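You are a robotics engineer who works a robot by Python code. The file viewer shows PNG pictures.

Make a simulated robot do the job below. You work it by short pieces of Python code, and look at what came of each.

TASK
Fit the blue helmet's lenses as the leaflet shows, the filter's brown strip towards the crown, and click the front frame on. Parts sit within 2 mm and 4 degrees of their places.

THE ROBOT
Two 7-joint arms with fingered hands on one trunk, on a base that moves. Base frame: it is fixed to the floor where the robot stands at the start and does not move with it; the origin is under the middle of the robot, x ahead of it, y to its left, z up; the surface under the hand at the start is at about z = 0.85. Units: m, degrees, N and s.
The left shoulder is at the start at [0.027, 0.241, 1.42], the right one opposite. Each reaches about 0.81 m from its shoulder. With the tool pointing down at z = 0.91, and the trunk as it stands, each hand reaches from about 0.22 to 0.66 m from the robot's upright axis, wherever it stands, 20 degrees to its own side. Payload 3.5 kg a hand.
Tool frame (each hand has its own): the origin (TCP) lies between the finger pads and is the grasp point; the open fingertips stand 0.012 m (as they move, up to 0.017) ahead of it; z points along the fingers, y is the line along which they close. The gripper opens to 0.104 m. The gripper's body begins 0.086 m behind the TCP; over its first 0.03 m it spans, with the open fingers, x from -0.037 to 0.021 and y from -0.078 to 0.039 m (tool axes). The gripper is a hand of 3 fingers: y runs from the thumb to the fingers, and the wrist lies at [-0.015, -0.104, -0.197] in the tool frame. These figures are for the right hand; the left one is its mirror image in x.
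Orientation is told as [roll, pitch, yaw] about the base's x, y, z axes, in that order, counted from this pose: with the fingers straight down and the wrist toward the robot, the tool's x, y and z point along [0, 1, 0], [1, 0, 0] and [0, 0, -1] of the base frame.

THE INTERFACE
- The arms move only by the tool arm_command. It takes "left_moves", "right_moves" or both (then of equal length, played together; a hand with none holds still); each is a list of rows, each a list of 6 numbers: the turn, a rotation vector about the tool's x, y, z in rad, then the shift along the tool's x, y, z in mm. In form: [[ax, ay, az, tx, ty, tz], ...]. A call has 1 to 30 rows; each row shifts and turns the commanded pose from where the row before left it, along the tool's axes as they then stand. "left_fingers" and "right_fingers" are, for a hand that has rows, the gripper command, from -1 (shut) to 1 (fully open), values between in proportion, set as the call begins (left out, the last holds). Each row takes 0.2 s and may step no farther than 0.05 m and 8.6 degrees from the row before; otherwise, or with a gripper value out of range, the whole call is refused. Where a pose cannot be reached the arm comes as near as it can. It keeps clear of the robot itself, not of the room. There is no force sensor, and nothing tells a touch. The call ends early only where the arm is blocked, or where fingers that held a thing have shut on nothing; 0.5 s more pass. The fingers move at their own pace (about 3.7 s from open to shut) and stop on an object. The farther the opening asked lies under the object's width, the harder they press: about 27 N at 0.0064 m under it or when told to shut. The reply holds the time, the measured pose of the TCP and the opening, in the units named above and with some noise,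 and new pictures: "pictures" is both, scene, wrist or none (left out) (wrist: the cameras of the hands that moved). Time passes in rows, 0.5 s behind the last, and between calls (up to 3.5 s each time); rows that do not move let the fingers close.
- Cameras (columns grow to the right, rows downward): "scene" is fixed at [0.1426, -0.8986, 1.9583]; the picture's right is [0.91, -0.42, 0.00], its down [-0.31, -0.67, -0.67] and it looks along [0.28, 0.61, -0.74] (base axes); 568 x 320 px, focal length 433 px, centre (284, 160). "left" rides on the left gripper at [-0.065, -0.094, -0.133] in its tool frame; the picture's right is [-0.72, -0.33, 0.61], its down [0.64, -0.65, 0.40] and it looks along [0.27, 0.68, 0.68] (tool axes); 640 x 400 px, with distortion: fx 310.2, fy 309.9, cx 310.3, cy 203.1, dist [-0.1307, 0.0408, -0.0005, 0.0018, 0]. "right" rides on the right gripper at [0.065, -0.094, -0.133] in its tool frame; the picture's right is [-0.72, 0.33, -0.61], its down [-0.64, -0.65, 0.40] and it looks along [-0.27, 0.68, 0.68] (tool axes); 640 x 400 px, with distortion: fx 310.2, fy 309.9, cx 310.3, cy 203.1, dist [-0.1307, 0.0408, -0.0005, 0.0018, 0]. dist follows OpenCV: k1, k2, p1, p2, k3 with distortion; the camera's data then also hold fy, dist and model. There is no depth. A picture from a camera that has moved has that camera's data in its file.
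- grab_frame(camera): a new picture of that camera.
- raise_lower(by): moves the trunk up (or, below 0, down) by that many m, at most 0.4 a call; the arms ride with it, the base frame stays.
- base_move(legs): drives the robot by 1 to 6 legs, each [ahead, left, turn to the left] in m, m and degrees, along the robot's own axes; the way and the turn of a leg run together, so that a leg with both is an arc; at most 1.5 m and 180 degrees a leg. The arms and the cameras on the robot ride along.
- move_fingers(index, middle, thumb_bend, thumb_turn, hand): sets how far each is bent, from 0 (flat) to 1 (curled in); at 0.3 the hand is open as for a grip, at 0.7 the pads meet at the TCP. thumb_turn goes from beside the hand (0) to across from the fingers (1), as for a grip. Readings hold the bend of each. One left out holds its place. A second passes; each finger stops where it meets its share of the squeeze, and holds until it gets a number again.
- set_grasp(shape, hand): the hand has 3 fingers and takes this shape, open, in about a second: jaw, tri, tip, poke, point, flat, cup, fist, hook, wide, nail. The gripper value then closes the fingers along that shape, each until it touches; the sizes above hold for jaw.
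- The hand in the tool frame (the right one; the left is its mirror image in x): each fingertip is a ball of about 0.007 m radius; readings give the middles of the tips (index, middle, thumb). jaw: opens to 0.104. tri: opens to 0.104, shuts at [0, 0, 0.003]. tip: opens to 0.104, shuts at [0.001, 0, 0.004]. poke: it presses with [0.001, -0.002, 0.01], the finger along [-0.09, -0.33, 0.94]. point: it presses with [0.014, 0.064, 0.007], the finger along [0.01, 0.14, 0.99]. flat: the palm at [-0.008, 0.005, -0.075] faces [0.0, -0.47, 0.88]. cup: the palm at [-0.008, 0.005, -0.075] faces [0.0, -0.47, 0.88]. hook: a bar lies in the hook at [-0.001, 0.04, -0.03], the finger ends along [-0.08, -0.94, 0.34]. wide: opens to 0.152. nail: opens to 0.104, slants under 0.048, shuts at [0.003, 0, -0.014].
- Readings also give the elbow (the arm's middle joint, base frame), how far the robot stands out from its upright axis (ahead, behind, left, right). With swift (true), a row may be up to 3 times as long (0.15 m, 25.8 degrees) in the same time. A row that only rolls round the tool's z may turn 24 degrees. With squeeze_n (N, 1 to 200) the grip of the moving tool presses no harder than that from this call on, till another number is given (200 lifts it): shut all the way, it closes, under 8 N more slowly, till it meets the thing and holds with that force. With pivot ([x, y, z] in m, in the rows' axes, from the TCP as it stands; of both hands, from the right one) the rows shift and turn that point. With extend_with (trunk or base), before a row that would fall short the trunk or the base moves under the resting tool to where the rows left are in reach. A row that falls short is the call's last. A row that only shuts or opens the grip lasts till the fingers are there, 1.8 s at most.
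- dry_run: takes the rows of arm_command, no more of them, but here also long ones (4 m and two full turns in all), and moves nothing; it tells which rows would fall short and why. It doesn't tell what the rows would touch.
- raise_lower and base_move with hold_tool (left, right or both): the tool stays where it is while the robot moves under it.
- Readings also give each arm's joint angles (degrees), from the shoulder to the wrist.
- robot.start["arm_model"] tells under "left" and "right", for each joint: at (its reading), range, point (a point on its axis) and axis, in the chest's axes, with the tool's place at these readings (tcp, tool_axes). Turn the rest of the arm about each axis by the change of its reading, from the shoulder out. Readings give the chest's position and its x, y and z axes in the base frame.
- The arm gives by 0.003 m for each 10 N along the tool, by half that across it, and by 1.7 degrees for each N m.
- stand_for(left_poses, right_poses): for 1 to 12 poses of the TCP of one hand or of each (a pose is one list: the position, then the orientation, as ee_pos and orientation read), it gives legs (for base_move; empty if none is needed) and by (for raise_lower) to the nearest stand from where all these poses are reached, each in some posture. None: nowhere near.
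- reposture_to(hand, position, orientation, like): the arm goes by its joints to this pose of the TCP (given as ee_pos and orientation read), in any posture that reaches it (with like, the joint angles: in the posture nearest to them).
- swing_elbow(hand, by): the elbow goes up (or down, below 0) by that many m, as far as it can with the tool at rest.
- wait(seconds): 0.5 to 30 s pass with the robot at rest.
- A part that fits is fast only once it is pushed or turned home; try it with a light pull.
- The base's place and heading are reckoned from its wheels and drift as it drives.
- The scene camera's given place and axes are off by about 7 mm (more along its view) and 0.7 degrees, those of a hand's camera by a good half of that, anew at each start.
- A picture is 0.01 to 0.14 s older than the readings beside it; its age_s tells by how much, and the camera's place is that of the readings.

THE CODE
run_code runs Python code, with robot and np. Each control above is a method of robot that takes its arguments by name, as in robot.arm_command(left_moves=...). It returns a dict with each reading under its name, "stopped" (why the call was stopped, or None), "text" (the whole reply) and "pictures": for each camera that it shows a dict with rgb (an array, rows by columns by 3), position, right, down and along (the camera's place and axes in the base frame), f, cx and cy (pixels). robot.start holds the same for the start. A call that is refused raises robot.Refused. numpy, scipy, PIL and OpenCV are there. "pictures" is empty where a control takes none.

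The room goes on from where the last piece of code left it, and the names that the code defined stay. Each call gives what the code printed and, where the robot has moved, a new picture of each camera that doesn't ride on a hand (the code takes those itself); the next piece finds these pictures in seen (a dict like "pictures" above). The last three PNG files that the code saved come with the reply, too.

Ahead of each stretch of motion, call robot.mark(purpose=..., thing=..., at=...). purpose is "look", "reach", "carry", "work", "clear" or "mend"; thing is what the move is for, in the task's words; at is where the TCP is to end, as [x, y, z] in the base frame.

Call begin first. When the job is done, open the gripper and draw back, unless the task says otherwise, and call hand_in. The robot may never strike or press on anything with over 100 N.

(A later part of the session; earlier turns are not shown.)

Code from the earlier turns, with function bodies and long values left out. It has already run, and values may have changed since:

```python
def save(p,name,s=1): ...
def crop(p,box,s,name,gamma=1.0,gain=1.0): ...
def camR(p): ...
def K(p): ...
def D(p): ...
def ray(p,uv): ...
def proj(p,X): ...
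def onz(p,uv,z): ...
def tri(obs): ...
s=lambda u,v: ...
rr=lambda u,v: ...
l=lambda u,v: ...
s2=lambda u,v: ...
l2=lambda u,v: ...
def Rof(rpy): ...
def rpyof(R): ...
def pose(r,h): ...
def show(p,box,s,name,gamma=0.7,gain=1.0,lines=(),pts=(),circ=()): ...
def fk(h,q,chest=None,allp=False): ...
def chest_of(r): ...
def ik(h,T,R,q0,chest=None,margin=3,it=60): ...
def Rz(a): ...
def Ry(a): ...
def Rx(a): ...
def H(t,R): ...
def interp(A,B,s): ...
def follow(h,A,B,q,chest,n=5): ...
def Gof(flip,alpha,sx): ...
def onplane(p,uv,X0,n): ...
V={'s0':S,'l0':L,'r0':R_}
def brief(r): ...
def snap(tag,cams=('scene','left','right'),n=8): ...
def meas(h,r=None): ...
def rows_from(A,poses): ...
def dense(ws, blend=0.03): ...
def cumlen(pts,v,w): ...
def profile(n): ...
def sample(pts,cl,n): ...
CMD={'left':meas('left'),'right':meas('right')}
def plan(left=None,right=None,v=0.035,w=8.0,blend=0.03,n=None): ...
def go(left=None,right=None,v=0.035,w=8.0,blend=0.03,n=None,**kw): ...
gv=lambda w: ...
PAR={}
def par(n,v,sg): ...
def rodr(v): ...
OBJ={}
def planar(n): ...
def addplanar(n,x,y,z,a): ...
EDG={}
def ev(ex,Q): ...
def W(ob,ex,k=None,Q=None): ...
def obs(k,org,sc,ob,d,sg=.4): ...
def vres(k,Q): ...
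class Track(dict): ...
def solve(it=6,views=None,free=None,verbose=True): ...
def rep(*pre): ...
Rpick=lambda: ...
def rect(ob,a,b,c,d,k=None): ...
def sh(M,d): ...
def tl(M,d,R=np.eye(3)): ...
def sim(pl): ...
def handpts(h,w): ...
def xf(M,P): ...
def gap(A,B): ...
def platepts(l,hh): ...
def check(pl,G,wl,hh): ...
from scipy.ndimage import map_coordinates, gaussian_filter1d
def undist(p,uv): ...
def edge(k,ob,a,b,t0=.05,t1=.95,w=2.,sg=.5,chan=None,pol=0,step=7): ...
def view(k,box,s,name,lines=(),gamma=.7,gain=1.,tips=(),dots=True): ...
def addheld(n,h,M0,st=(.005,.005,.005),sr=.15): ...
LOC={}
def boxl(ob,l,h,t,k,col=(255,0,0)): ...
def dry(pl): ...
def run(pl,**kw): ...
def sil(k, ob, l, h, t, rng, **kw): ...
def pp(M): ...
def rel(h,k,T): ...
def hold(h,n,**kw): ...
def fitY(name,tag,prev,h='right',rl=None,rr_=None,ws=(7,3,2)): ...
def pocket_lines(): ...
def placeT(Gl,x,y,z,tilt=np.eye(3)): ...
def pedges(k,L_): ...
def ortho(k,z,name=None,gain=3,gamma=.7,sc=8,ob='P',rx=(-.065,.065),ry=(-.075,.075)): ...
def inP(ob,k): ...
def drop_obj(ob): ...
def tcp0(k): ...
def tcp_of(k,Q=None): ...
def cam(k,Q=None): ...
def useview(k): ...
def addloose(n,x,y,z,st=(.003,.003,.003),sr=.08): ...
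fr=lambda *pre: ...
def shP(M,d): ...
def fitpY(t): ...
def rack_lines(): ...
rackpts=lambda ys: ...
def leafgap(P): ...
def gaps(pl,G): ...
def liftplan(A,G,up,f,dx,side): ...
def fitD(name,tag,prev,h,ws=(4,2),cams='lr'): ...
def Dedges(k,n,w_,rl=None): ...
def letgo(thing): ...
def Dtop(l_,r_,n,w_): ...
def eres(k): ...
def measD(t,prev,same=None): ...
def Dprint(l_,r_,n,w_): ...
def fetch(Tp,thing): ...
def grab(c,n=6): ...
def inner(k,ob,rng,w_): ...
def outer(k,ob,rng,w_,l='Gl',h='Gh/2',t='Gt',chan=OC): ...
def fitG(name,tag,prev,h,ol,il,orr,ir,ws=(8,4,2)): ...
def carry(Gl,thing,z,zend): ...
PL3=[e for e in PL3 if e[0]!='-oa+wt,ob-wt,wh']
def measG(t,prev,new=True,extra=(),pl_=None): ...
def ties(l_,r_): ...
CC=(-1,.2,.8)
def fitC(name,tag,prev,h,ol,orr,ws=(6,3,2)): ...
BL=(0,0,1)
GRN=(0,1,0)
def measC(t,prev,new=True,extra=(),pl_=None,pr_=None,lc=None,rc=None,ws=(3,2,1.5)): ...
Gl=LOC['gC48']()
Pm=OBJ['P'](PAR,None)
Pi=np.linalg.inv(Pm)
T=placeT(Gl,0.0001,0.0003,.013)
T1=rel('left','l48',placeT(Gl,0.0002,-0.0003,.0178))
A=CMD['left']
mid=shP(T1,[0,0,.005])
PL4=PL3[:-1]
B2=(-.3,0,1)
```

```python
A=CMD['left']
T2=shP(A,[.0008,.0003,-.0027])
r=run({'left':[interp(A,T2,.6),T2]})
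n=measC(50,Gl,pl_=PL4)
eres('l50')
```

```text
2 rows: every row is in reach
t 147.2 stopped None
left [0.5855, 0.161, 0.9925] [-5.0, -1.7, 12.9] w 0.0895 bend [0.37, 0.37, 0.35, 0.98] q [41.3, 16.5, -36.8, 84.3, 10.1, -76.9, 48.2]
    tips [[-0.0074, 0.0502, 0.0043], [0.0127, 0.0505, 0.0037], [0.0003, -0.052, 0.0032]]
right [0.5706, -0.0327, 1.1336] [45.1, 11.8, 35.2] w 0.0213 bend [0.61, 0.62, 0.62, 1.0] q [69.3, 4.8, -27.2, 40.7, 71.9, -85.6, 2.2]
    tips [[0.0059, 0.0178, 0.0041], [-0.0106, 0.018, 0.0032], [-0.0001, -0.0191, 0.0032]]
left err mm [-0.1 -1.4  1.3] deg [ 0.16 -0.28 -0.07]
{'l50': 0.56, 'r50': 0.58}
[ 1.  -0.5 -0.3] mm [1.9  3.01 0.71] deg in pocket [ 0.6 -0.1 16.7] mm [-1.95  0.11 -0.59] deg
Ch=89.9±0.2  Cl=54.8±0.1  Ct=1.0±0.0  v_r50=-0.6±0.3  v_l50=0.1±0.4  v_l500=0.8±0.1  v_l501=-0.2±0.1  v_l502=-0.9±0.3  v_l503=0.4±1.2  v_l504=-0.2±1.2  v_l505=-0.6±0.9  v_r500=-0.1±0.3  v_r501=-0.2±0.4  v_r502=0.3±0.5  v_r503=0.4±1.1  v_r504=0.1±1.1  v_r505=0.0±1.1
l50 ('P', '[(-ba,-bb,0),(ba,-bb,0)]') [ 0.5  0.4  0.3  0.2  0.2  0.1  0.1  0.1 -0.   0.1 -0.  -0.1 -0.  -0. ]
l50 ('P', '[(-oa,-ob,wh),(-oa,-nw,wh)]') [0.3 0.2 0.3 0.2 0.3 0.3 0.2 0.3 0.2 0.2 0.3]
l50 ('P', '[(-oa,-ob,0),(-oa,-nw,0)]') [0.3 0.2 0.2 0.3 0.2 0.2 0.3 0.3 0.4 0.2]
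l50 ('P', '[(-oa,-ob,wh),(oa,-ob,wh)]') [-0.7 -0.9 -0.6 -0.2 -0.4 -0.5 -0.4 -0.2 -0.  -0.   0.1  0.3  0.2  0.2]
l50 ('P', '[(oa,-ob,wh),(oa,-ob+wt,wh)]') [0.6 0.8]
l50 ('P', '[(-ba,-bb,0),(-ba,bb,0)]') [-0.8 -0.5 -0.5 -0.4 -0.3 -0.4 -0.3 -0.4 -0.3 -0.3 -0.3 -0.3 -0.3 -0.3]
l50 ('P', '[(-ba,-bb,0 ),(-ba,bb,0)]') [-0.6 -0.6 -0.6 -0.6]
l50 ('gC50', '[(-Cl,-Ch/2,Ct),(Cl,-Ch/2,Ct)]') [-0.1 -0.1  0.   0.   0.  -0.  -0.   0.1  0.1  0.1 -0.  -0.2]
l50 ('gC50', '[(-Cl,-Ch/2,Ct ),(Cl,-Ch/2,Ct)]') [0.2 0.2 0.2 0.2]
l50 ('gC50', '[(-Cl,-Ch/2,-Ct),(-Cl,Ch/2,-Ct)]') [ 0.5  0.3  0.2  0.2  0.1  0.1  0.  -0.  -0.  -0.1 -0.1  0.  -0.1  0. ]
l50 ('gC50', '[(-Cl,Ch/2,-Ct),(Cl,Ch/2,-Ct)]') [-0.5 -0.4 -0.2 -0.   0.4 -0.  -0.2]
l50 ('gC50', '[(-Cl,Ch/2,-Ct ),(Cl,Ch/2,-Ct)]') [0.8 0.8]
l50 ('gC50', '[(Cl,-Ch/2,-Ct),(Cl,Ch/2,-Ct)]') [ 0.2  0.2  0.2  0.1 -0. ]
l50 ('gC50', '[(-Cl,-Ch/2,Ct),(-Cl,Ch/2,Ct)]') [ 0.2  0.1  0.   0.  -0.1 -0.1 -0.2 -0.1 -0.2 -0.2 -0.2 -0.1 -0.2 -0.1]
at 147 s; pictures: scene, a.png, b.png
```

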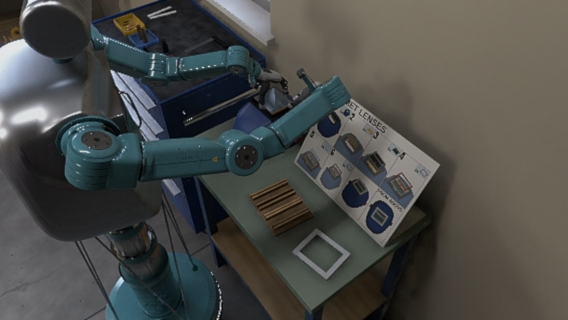

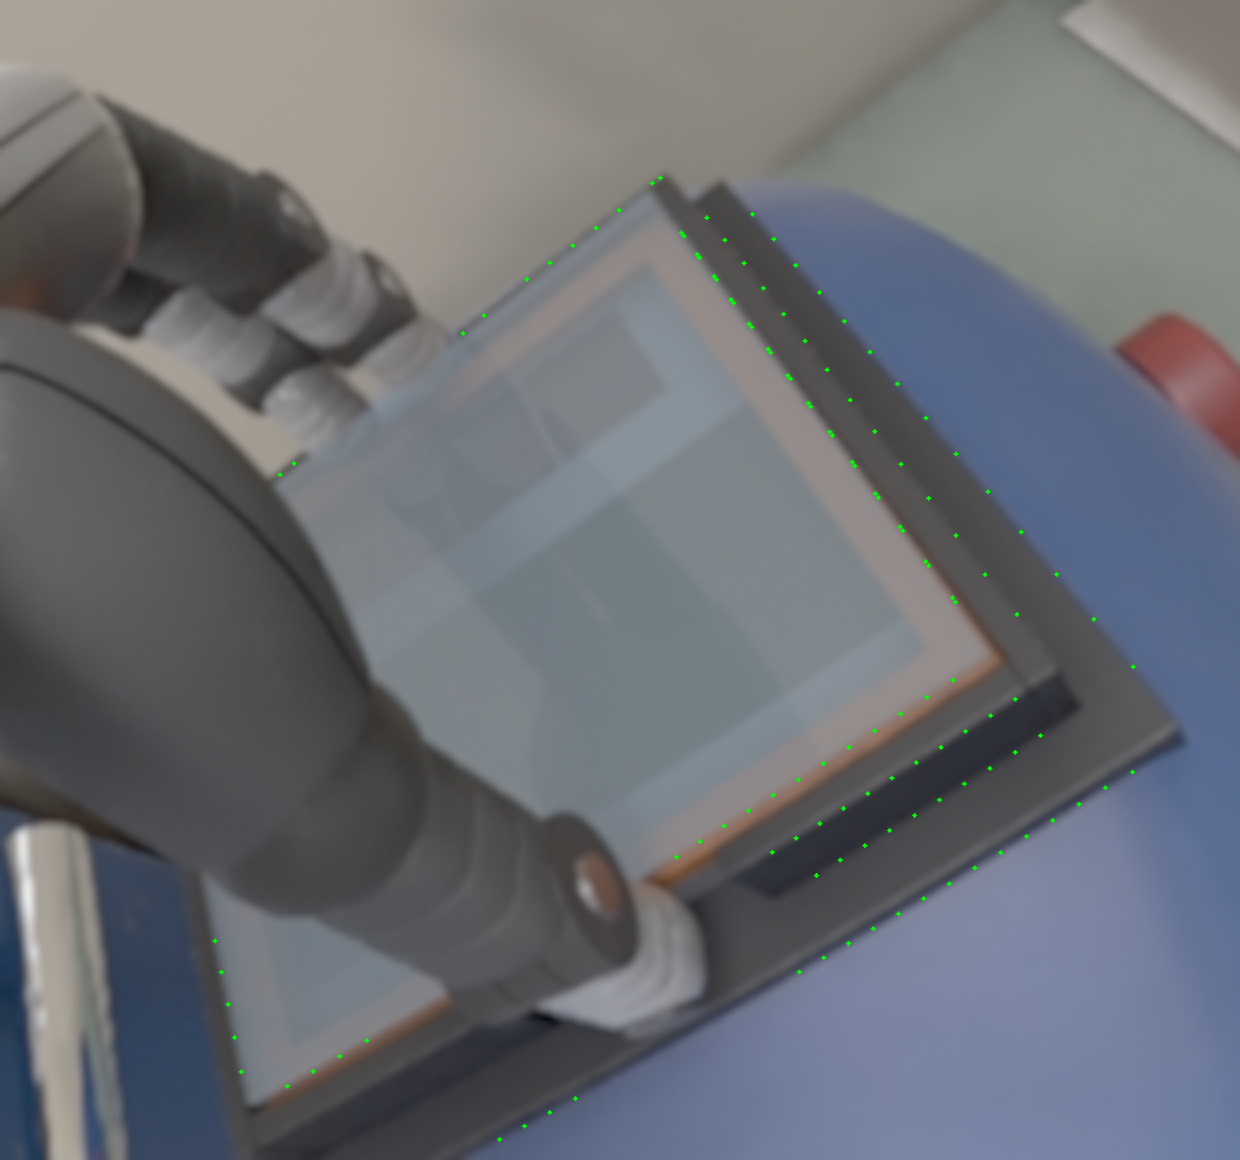

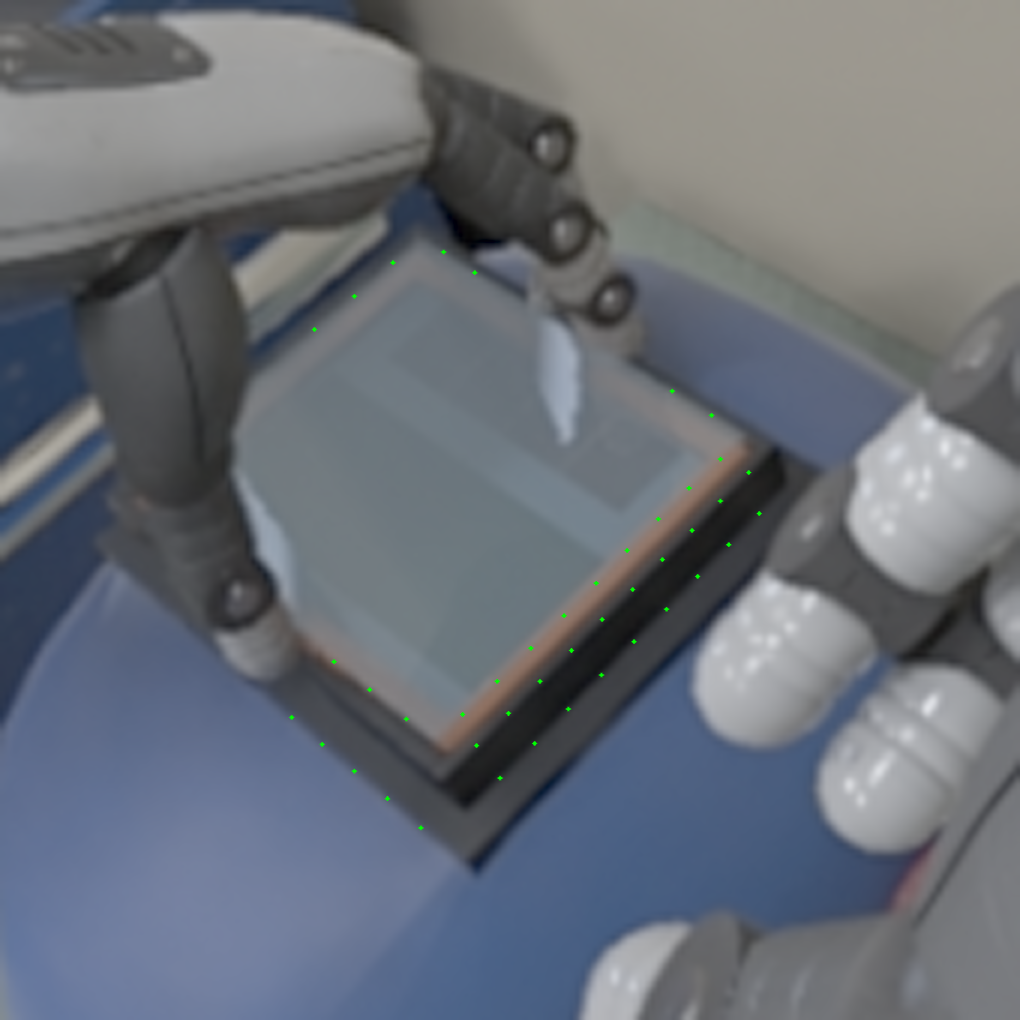

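```python
LC=[('-y',[(0.03, 0.4), (0.8, 0.97)],B2),('-x',[(.05,.9)],B2),('+y',[(0.03, 0.33)],BL),('+x',[(.02,.28)],(.5,.5,0))]
n=measC(51,LOC['gC50'](),pl_=PL4,lc=[LC[0],LC[1],LC[3]])
for k in ('l49','l50','l51'):
    rd=V[k]['rd']; print(k,rd.get('time'),rd['left_fingertips'],rd['left_ee_pos'] if 'left_ee_pos' in rd else list(rd)); 
    print([np.round((Pi@tcp_of(k)@np.r_[x,1])[:3]*1000,1) for x in V[k]['rd']['left_fingertips']])
eres('l51');eres('r51')
```

```text
{'l51': 0.52, 'r51': 0.49}
[ 1.  -0.6 -0.8] mm [1.55 2.52 0.88] deg in pocket [ 0.6 -0.2 16.9] mm [-2.42 -0.25 -0.74] deg
Ch=89.9±0.2  Cl=54.8±0.1  Ct=1.0±0.0  v_r51=0.9±0.4  v_l51=0.3±0.4  v_l510=0.9±0.1  v_l511=-0.2±0.1  v_l512=-1.3±0.3  v_l513=0.6±1.2  v_l514=-0.1±1.2  v_l515=-0.4±0.9  v_r510=-0.1±0.3  v_r511=-0.2±0.4  v_r512=0.4±0.5  v_r513=0.3±1.1  v_r514=0.1±1.2  v_r515=-0.0±1.1
l49 146.5 [[-0.0063, 0.0503, 0.0038], [0.0114, 0.0501, 0.0043], [-0.0004, -0.0515, 0.0045]] [0.5857, 0.1597, 0.9931]
[array([49.6, -7.8, 16.9]), array([49.4,  9.8, 14.9]), array([-52.1,  -2.5,  12.8])]
l50 147.2 [[-0.0074, 0.0502, 0.0043], [0.0127, 0.0505, 0.0037], [0.0003, -0.052, 0.0032]] [0.5855, 0.161, 0.9925]
[array([51.4, -8.7, 14.5]), array([51.6, 11.4, 13.3]), array([-50.8,  -1.3,  11.8])]
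l51 147.2 [[-0.0074, 0.0502, 0.0043], [0.0127, 0.0505, 0.0037], [0.0003, -0.052, 0.0032]] [0.5855, 0.161, 0.9925]
[array([51.5, -8.7, 14.1]), array([51.7, 11.4, 13. ]), array([-50.7,  -1.4,  11.4])]
l51 ('P', '[(-ba,-bb,0),(ba,-bb,0)]') [ 0.5  0.4  0.3  0.2  0.2  0.1  0.1  0.1  0.   0.1  0.  -0.1 -0.1 -0.1]
l51 ('P', '[(-oa,-ob,wh),(-oa,-nw,wh)]') [0.2 0.2 0.3 0.2 0.2 0.2 0.1 0.2 0.2 0.2 0.3]
l51 ('P', '[(-oa,-ob,0),(-oa,-nw,0)]') [0.3 0.2 0.3 0.3 0.2 0.2 0.3 0.3 0.4 0.2]
l51 ('P', '[(-oa,-ob,wh),(oa,-ob,wh)]') [-0.6 -0.9 -0.7 -0.3 -0.5 -0.5 -0.3 -0.1  0.1  0.   0.2  0.2  0.4  0.2]
l51 ('P', '[(oa,-ob,wh),(oa,-ob+wt,wh)]') [0.4 0.6]
l51 ('P', '[(-ba,-bb,0),(-ba,bb,0)]') [-0.8 -0.4 -0.3 -0.3 -0.3 -0.3 -0.3 -0.3 -0.3 -0.3 -0.3 -0.3 -0.3 -0.3]
l51 ('P', '[(-ba,-bb,0 ),(-ba,bb,0)]') [-0.6 -0.4 -0.6 -0.6]
l51 ('gC51', '[(-Cl,-Ch/2,Ct),(Cl,-Ch/2,Ct)]') [-0.1 -0.1 -0.  -0.   0.1 -0.  -0.  -0.  -0.   0.1 -0.1 -0.1]
l51 ('gC51', '[(-Cl,-Ch/2,Ct ),(Cl,-Ch/2,Ct)]') [0.2 0.2 0.2 0.2]
l51 ('gC51', '[(-Cl,-Ch/2,Ct),(-Cl,Ch/2,Ct)]') [ 0.3  0.3  0.2  0.1  0.1  0.  -0.1 -0.1 -0.1 -0.2 -0.2 -0.1 -0.2 -0.2]
l51 ('gC51', '[(Cl,-Ch/2,-Ct),(Cl,Ch/2,-Ct)]') [ 0.1  0.1  0.1  0.  -0.1]
r51 ('P', '[(oa,-ob,wh),(-oa,-ob,wh)]') [-0.1 -0.1 -0.2 -0.1 -0.1 -0.1 -0.1  0.   0.1  0. ]
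r51 ('P', '[(oa,-ob,0),(-oa,-ob,0)]') [ 0.   0.   0.  -0.1  0.   0.   0.  -0.1  0.1]
r51 ('P', '[(-ba,-bb,0),(-ba,bb,0)]') [0.5 0.6 0.5 0.5 0.6]
r51 ('gC51', '[(-Cl,-Ch/2,Ct),(Cl,-Ch/2,Ct)]') [-0.1 -0.2 -0.4]
r51 ('gC51', '[(-Cl,-Ch/2,Ct),(-Cl,Ch/2,Ct)]') [ 0.   0.1  0.1  0.1  0.  -0.3 -0.4 -0.5 -0.3]
r51 ('gC51', '[(-Cl,Ch/2,-Ct),(Cl,Ch/2,-Ct)]') [-0.5 -0.5]
r51 ('gC51', '[(-Cl,Ch/2,-Ct ),(Cl,Ch/2,-Ct)]') [-0.2  0. ]
r51 ('gC51', '[(Cl,-Ch/2,-Ct),(Cl,Ch/2,-Ct)]') [0.1 0.2 0.1]
at 147 s; pictures: a.png, b.png
```

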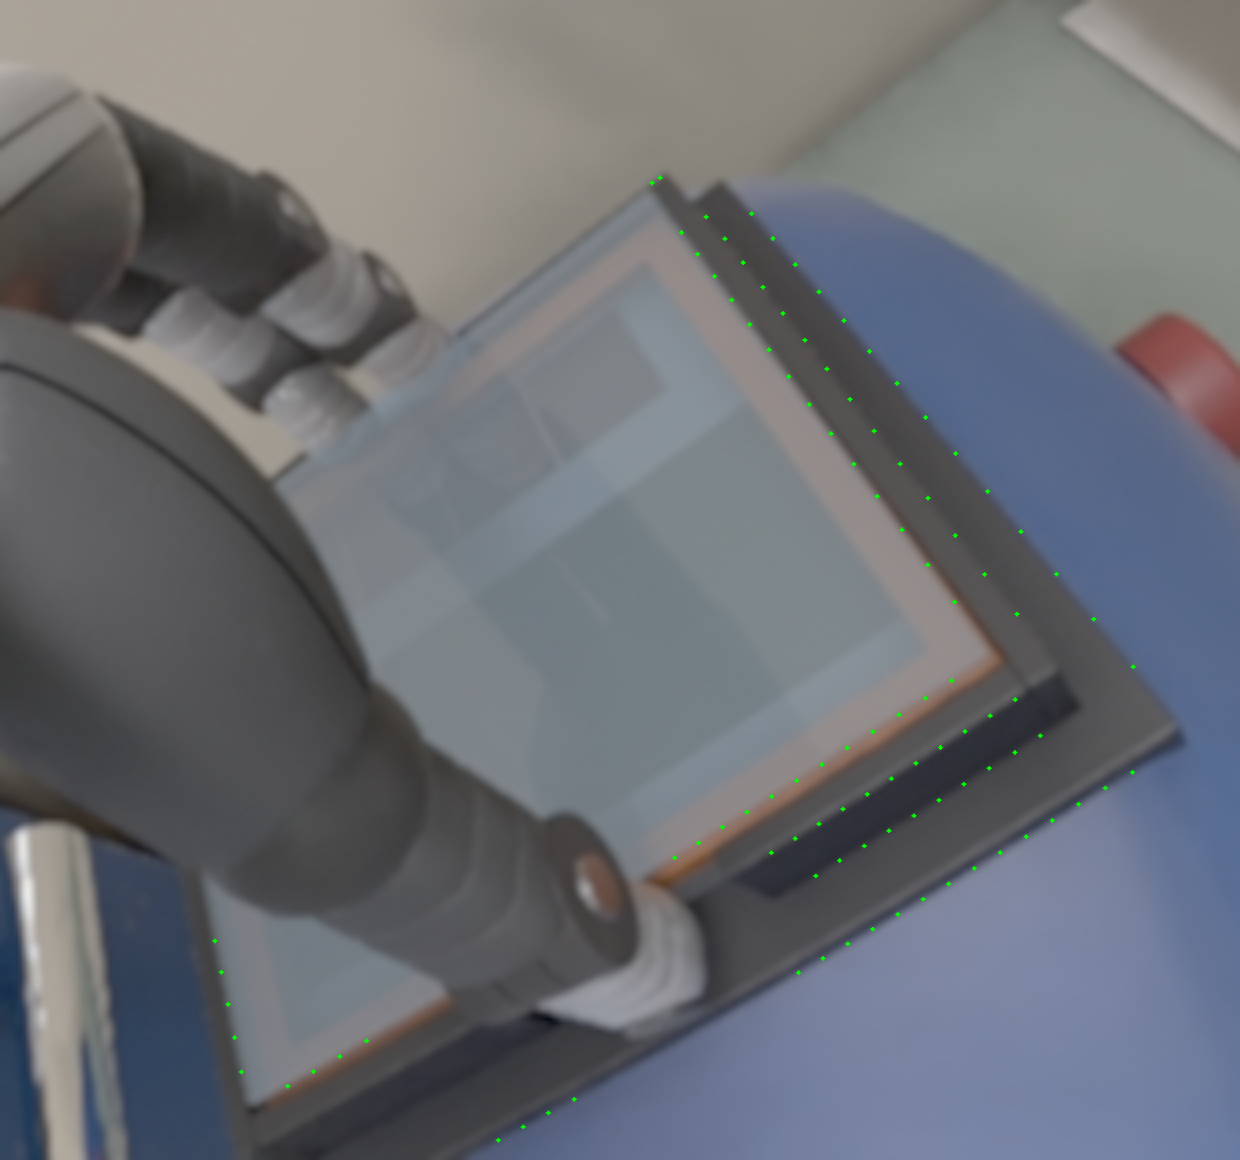

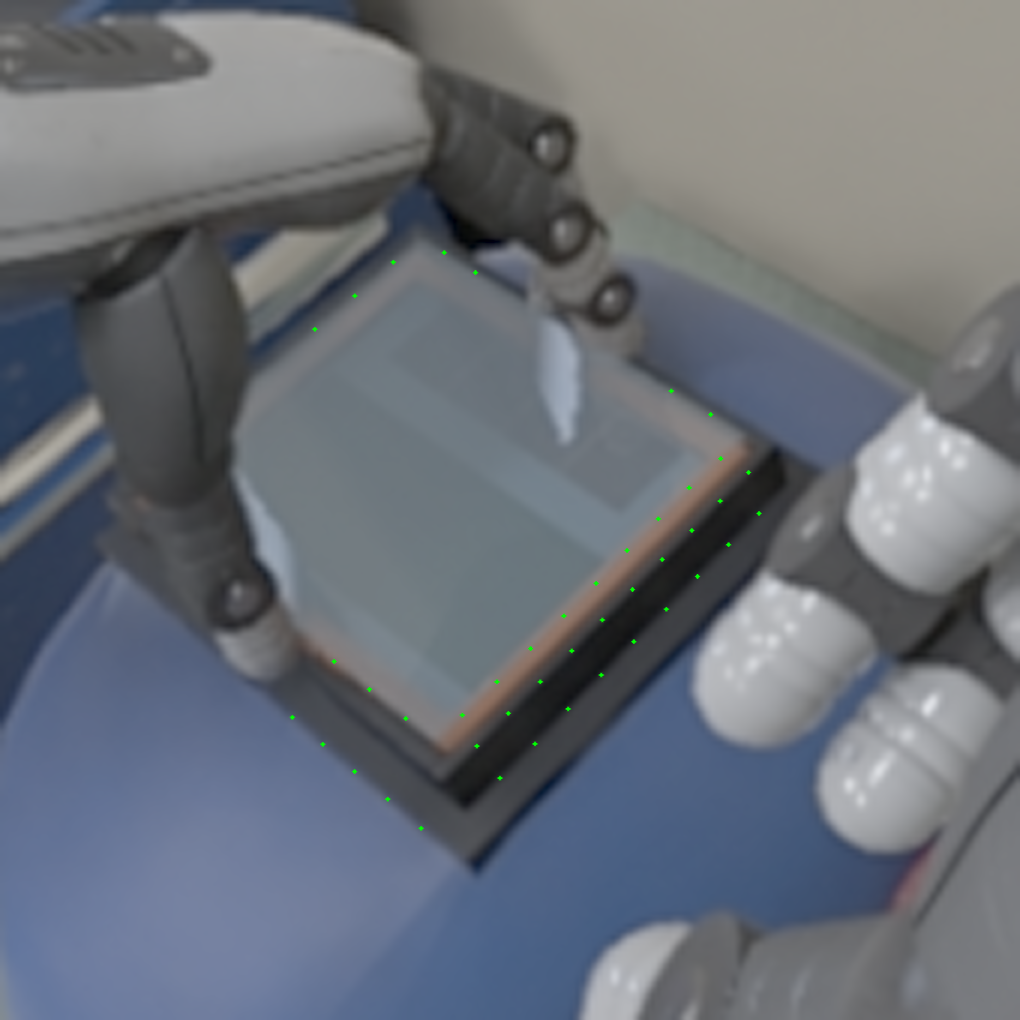

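```python
def mvP(M,d=(0,0,0),R=np.eye(3),c=(0,0,.016)):
    Pm=OBJ['P'](PAR,None); c=np.array(c,float)
    return Pm@H(c+np.array(d),R)@H(-c,np.eye(3))@np.linalg.inv(Pm)@M
A=CMD['left']
Ta=mvP(A,[-.0004,.0001,-.0002],Rz(.55)); Tb=mvP(A,[-.0004,.0002,-.0013],Rz(.55)@Rx(.3)); Tc=mvP(A,[-.0004,.0002,-.0026],Rz(.55)@Rx(1.2))
r=run({'left':[Ta,Tb,Tc]})
n=measC(52,LOC['gC51'](),pl_=PL4,lc=[LC[0],LC[1],LC[3]])
print([np.round((Pi@tcp_of('l52')@np.r_[x,1])[:3]*1000,1) for x in V['l52']['rd']['left_fingertips']])
```

```text
3 rows: every row is in reach
t 148.0 stopped None
left [0.5855, 0.1608, 0.9892] [-3.9, -1.5, 13.6] w 0.0886 bend [0.37, 0.37, 0.36, 0.98] q [41.7, 15.8, -37.2, 83.6, 9.0, -77.9, 48.7]
    tips [[-0.0074, 0.0502, 0.0043], [0.0118, 0.0499, 0.0055], [0.0003, -0.0504, 0.0029]]
right [0.5705, -0.0328, 1.1336] [45.1, 11.8, 35.2] w 0.0213 bend [0.61, 0.62, 0.62, 1.0] q [69.3, 4.8, -27.2, 40.7, 71.9, -85.6, 2.2]
    tips [[0.0059, 0.0178, 0.0041], [-0.0106, 0.018, 0.0032], [-0.0001, -0.0191, 0.0032]]
left err mm [ 0.3 -1.7  0.6] deg [ 0.01 -0.1   0.11]
{'l52': 1.03, 'r52': 0.32}
[ 1.  -0.2  0.1] mm [2.57 2.4  0.78] deg in pocket [ 0.  -0.4 15.1] mm [-1.57  1.12  0.17] deg
Ch=89.9±0.2  Cl=54.8±0.1  Ct=1.0±0.0  v_r52=0.4±0.4  v_l52=0.3±0.4  v_l520=0.2±0.1  v_l521=-0.4±0.1  v_l522=1.1±0.3  v_l523=-0.5±1.2  v_l524=0.8±1.2  v_l525=0.7±0.9  v_r520=-0.3±0.3  v_r521=0.1±0.4  v_r522=0.2±0.5  v_r523=0.1±1.1  v_r524=0.3±1.2  v_r525=0.2±1.1
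[array([50.7, -8.2, 12.7]), array([50.1, 10.9, 10.1]), array([-50.1,  -2.2,  11.1])]
at 148 s; pictures: scene, a.png, b.png
```

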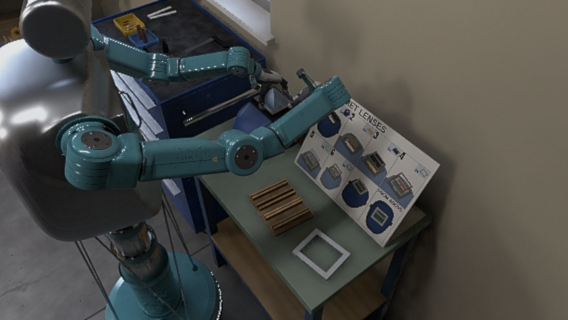

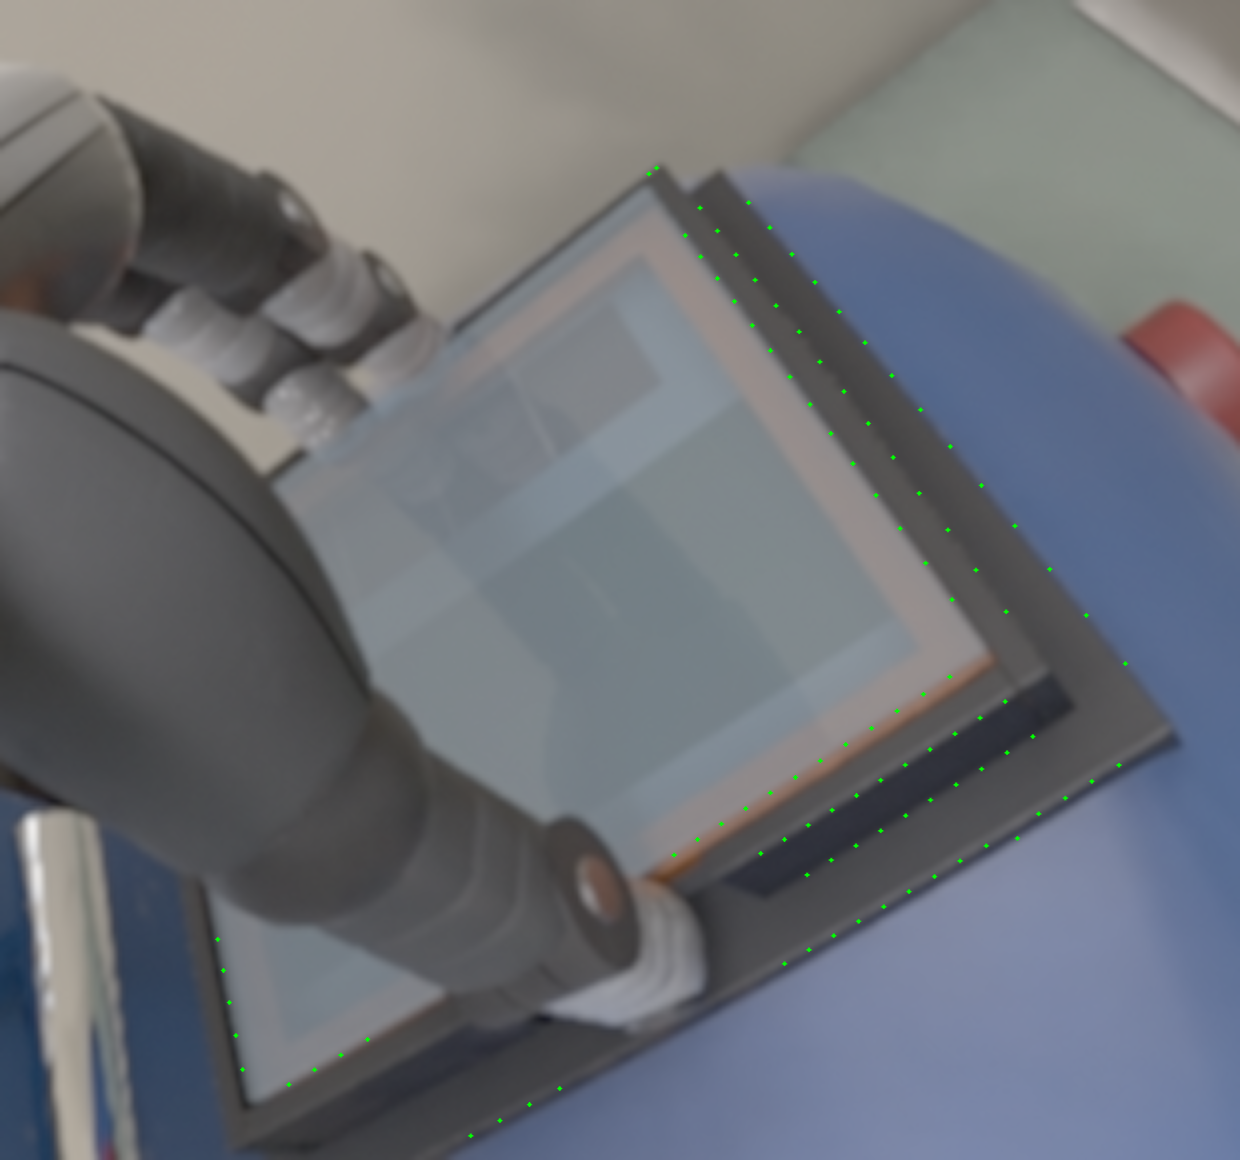

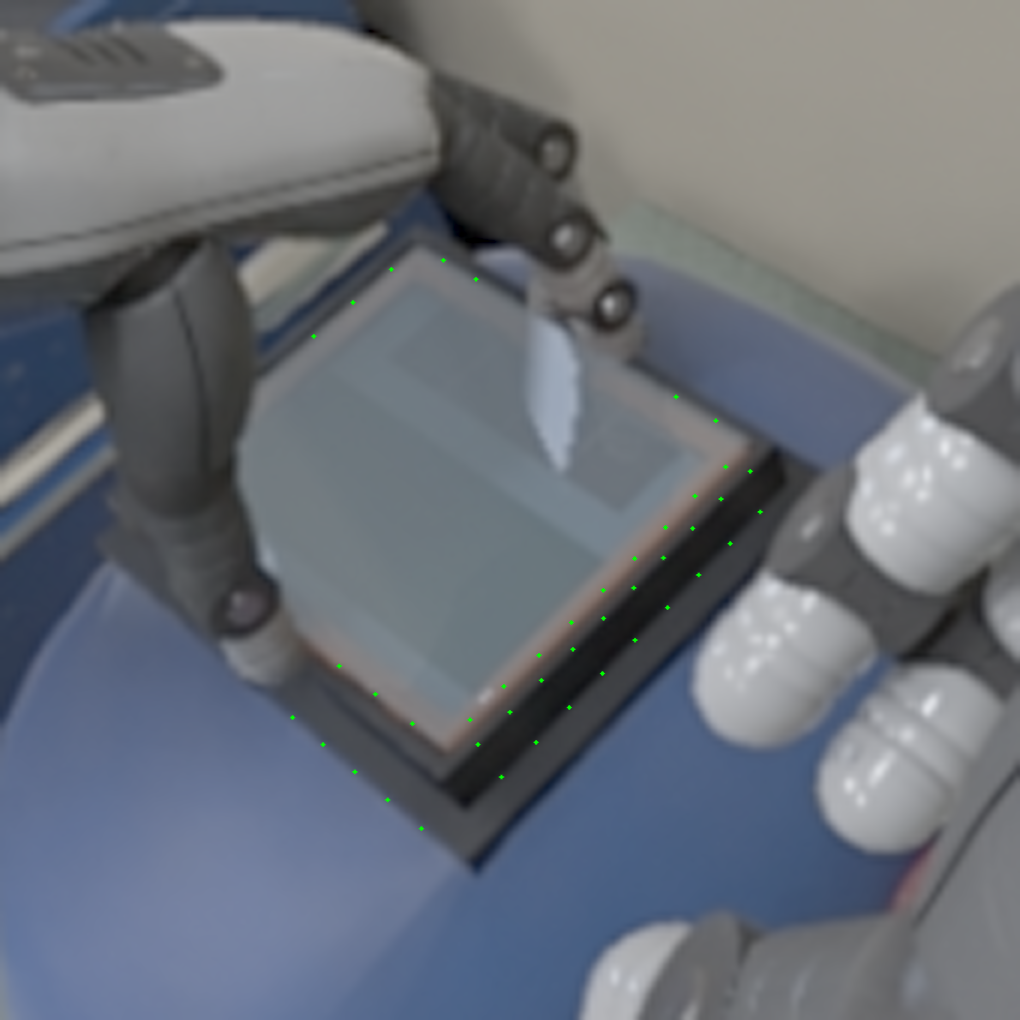

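```python
A=CMD['left']
Ta=mvP(A,[0,.0003,-.001],Rx(.6)@Ry(-.4)); Tb=mvP(A,[0,.0004,-.0021],Rx(1.3)@Ry(-.8))
r=run({'left':[Ta,Tb]})
n=measC(53,LOC['gC52'](),pl_=PL4,lc=[LC[0],LC[1],LC[3]])
print([np.round((Pi@tcp_of('l53')@np.r_[x,1])[:3]*1000,1) for x in V['l53']['rd']['left_fingertips']])
```

```text
2 rows: every row is in reach
t 148.6 stopped None
left [0.5859, 0.1605, 0.9874] [-2.7, -2.4, 13.4] w 0.0886 bend [0.37, 0.37, 0.36, 0.98] q [41.6, 15.8, -38.0, 83.6, 7.8, -77.8, 48.8]
    tips [[-0.0074, 0.0502, 0.0043], [0.0118, 0.0499, 0.0055], [0.0003, -0.0504, 0.0029]]
right [0.5695, -0.0327, 1.1335] [44.9, 11.9, 35.2] w 0.0213 bend [0.61, 0.62, 0.62, 1.0] q [69.3, 4.8, -27.2, 40.7, 71.9, -85.6, 2.2]
    tips [[0.0059, 0.0178, 0.0041], [-0.0106, 0.018, 0.0032], [-0.0001, -0.0191, 0.0032]]
left err mm [ 0.8 -2.5  0.8] deg [-0.05 -0.2  -0.05]
{'l53': 0.58, 'r53': 0.38}
[ 0.8 -0.7 -1. ] mm [2.29 1.74 0.93] deg in pocket [ 0.5 -0.4 13.7] mm [-0.98 -0.12 -0.28] deg
Ch=89.9±0.2  Cl=54.8±0.1  Ct=1.0±0.0  v_r53=1.2±0.9  v_l53=-0.2±1.0  v_l530=0.9±0.1  v_l531=-0.5±0.1  v_l532=-0.1±0.3  v_l533=0.1±1.2  v_l534=-0.4±1.1  v_l535=-1.3±1.0  v_r530=0.2±0.3  v_r531=-0.2±0.4  v_r532=0.3±0.5  v_r533=0.2±1.1  v_r534=-0.1±1.2  v_r535=-0.4±1.1
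[array([51.7, -8.2, 10.9]), array([51.2, 10.9,  8.7]), array([-48.9,  -1.7,   7.7])]
at 149 s; pictures: scene, a.png, b.png
```

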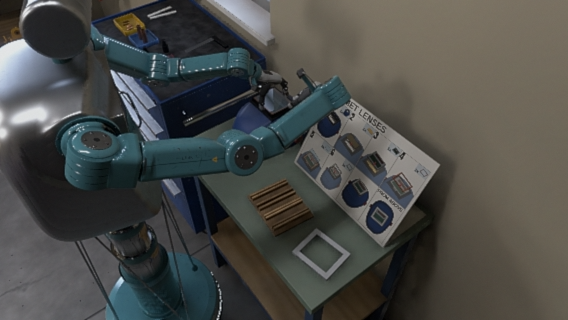

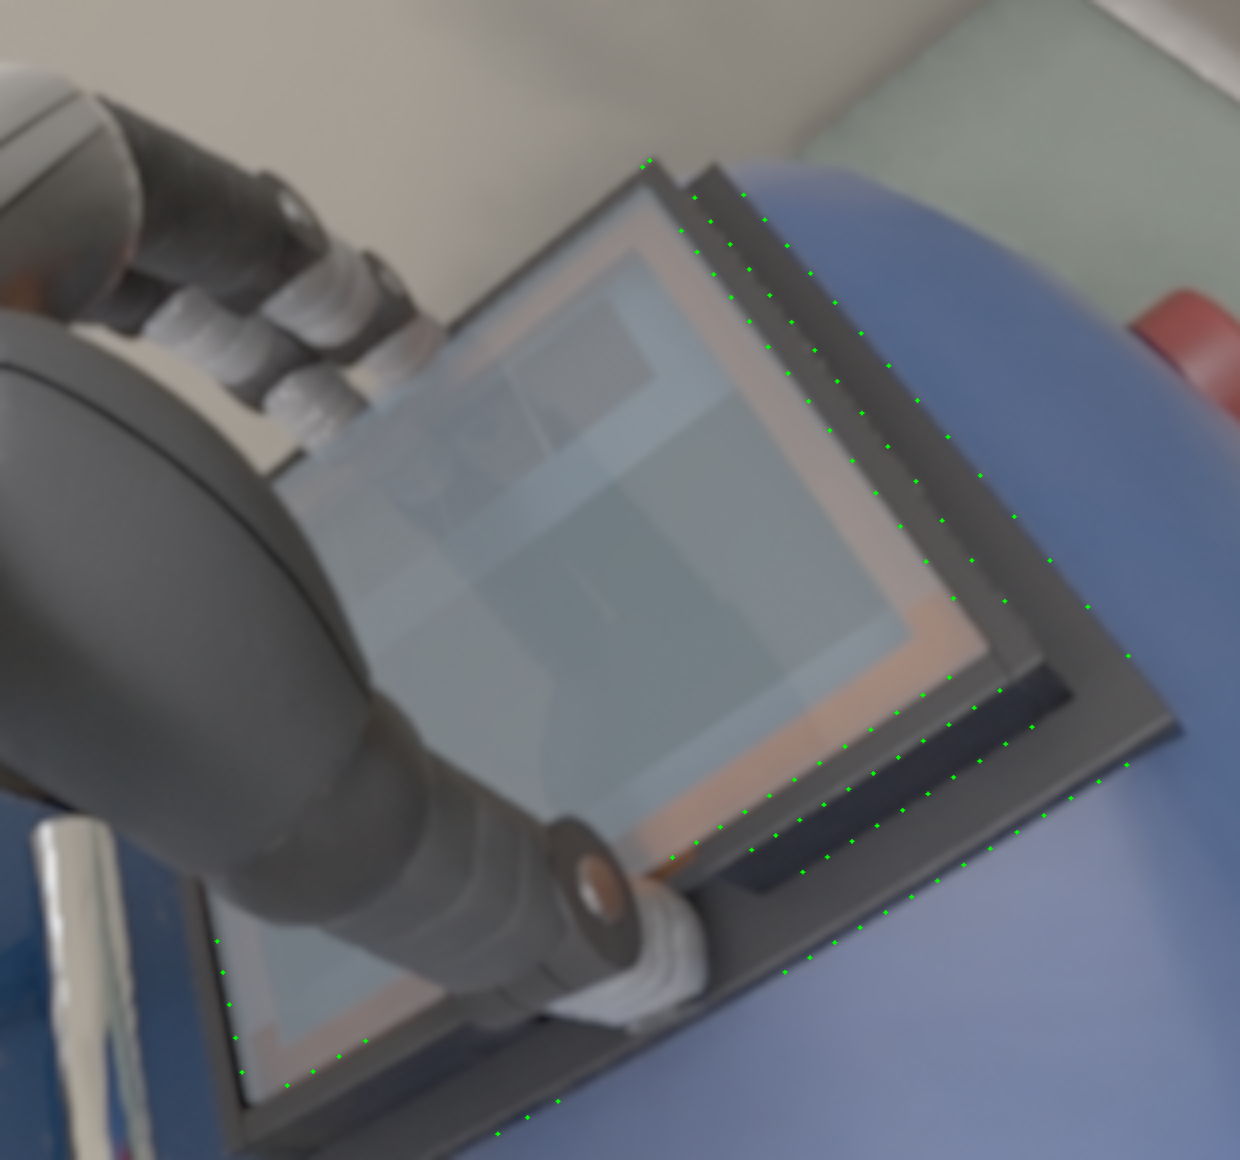

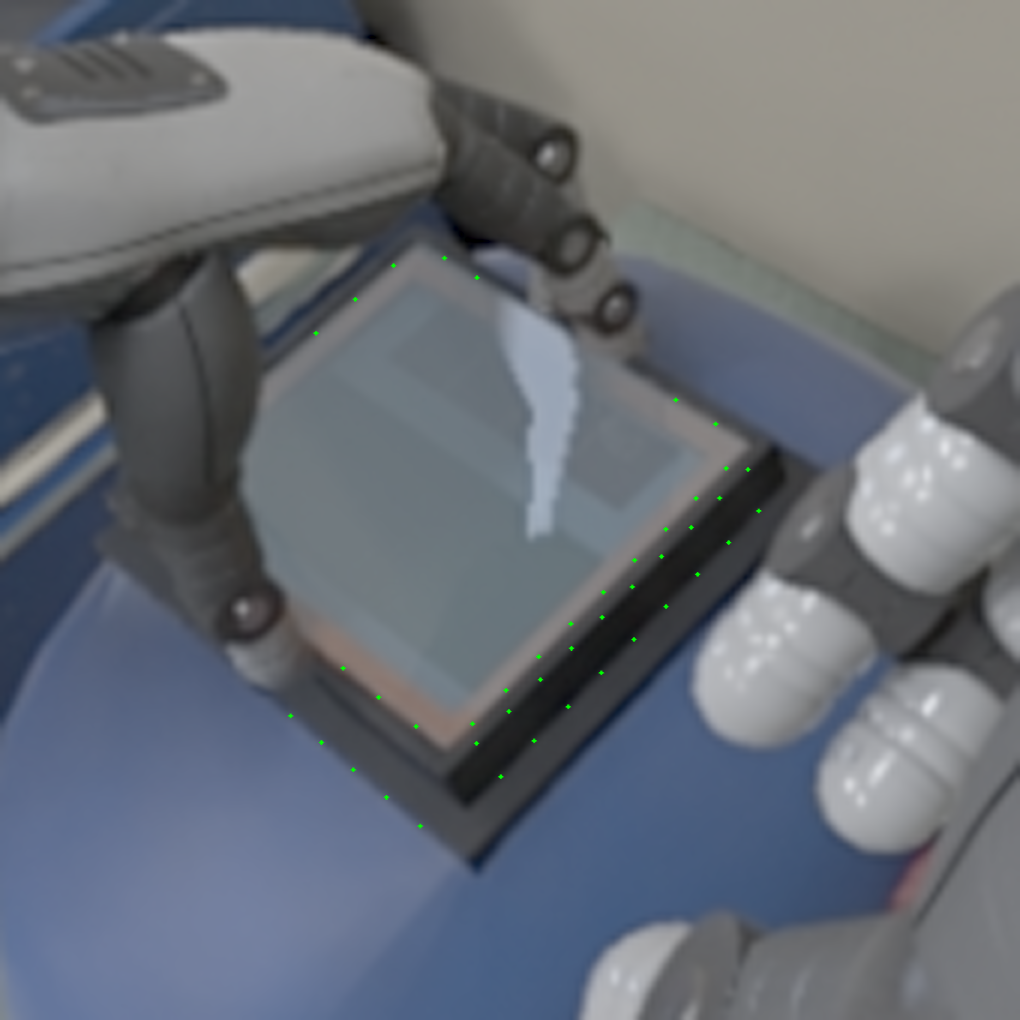

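```python
def prof(k,z,axis,rng,other,ob='P'):
    p=cam(k); M=OBJ[ob](PAR,k); s=np.arange(rng[0],rng[1],.0001); o=np.linspace(*other,25)
    S,O=np.meshgrid(s,o,indexing='ij'); Pl=np.stack([S,O,np.full_like(S,z)] if axis==0 else [O,S,np.full_like(S,z)],-1).reshape(-1,3)
    uv=proj(p,Pl@M[:3,:3].T+M[:3,3])-.5
    pr=np.stack([map_coordinates(p['rgbf'][...,c],[uv[:,1],uv[:,0]],order=1).reshape(S.shape).mean(1) for c in range(3)],1)
    return s,pr
def peaks(k,z,axis,rng,other,ch=(0,.5,.5),thr=.25,ob='P'):
    s,pr=prof(k,z,axis,rng,other,ob); g=gaussian_filter1d(pr@np.array(ch),3,order=1,mode='nearest'); a=np.abs(g)
    return [(round(s[i]*1000,1),round(g[i]*10,1)) for i in range(1,len(s)-1) if a[i]>a[i-1] and a[i]>=a[i+1] and a[i]>thr*a.max()]
for k in ('l50','l52','l53','r50','r52','r53'):
    print(k,'cam in P',np.round((Pi@np.r_[cam(k)['position'],1])[:3],3))
    print('  far right',peaks(k,.0145,0,(.040,.056),(-.048,-.025)))
    print('  far left ',peaks(k,.0145,0,(.040,.056),(.019,.024) if k[0]=='l' else (.03,.05)))
    print('  left near',peaks(k,.0145,1,(.048,.064),(-.04,-.025) if k[0]=='l' else (.01,.04)))
ortho('l53',.0145,'a.png',gain=2.5); ortho('r53',.0145,'b.png',gain=2.5);
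```

```text
l50 cam in P [-0.099 -0.054  0.152]
  far right [(np.float64(43.1), np.float64(-3.6)), (np.float64(46.0), np.float64(3.0)), (np.float64(48.6), np.float64(-10.2)), (np.float64(50.7), np.float64(8.9))]
  far left  [(np.float64(48.0), np.float64(-15.6)), (np.float64(50.3), np.float64(23.6))]
  left near [(np.float64(56.1), np.float64(-21.0))]
l52 cam in P [-0.098 -0.058  0.151]
  far right [(np.float64(47.3), np.float64(-18.0)), (np.float64(49.6), np.float64(17.5))]
  far left  [(np.float64(45.9), np.float64(-19.2)), (np.float64(49.2), np.float64(28.6))]
  left near [(np.float64(54.9), np.float64(-27.0)), (np.float64(56.8), np.float64(6.9))]
l53 cam in P [-0.1   -0.06   0.145]
  far right [(np.float64(45.5), np.float64(-13.6)), (np.float64(49.3), np.float64(18.7))]
  far left  [(np.float64(45.8), np.float64(-17.5)), (np.float64(49.1), np.float64(27.5))]
  left near [(np.float64(53.8), np.float64(-27.3)), (np.float64(55.7), np.float64(9.3))]
r50 cam in P [-0.096 -0.26   0.318]
  far right [(np.float64(46.8), np.float64(-13.7)), (np.float64(50.1), np.float64(6.1))]
  far left  [(np.float64(46.7), np.float64(-12.4)), (np.float64(54.4), np.float64(-3.4))]
  left near [(np.float64(55.3), np.float64(-7.8)), (np.float64(60.0), np.float64(-3.7)), (np.float64(63.5), np.float64(7.5))]
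r52 cam in P [-0.096 -0.26   0.318]
  far right [(np.float64(45.9), np.float64(-13.5)), (np.float64(49.6), np.float64(6.2))]
  far left  [(np.float64(44.9), np.float64(-13.0)), (np.float64(48.9), np.float64(3.6)), (np.float64(54.5), np.float64(-3.9))]
  left near [(np.float64(54.0), np.float64(-12.3)), (np.float64(60.5), np.float64(-3.4)), (np.float64(63.5), np.float64(7.0))]
r53 cam in P [-0.097 -0.26   0.318]
  far right [(np.float64(45.0), np.float64(-15.0)), (np.float64(49.6), np.float64(5.7))]
  far left  [(np.float64(45.2), np.float64(-12.3)), (np.float64(48.8), np.float64(3.4)), (np.float64(54.2), np.float64(-4.4))]
  left near [(np.float64(53.6), np.float64(-11.8)), (np.float64(59.9), np.float64(-3.3)), (np.float64(63.4), np.float64(8.2))]
at 149 s; pictures: a.png, b.png
```

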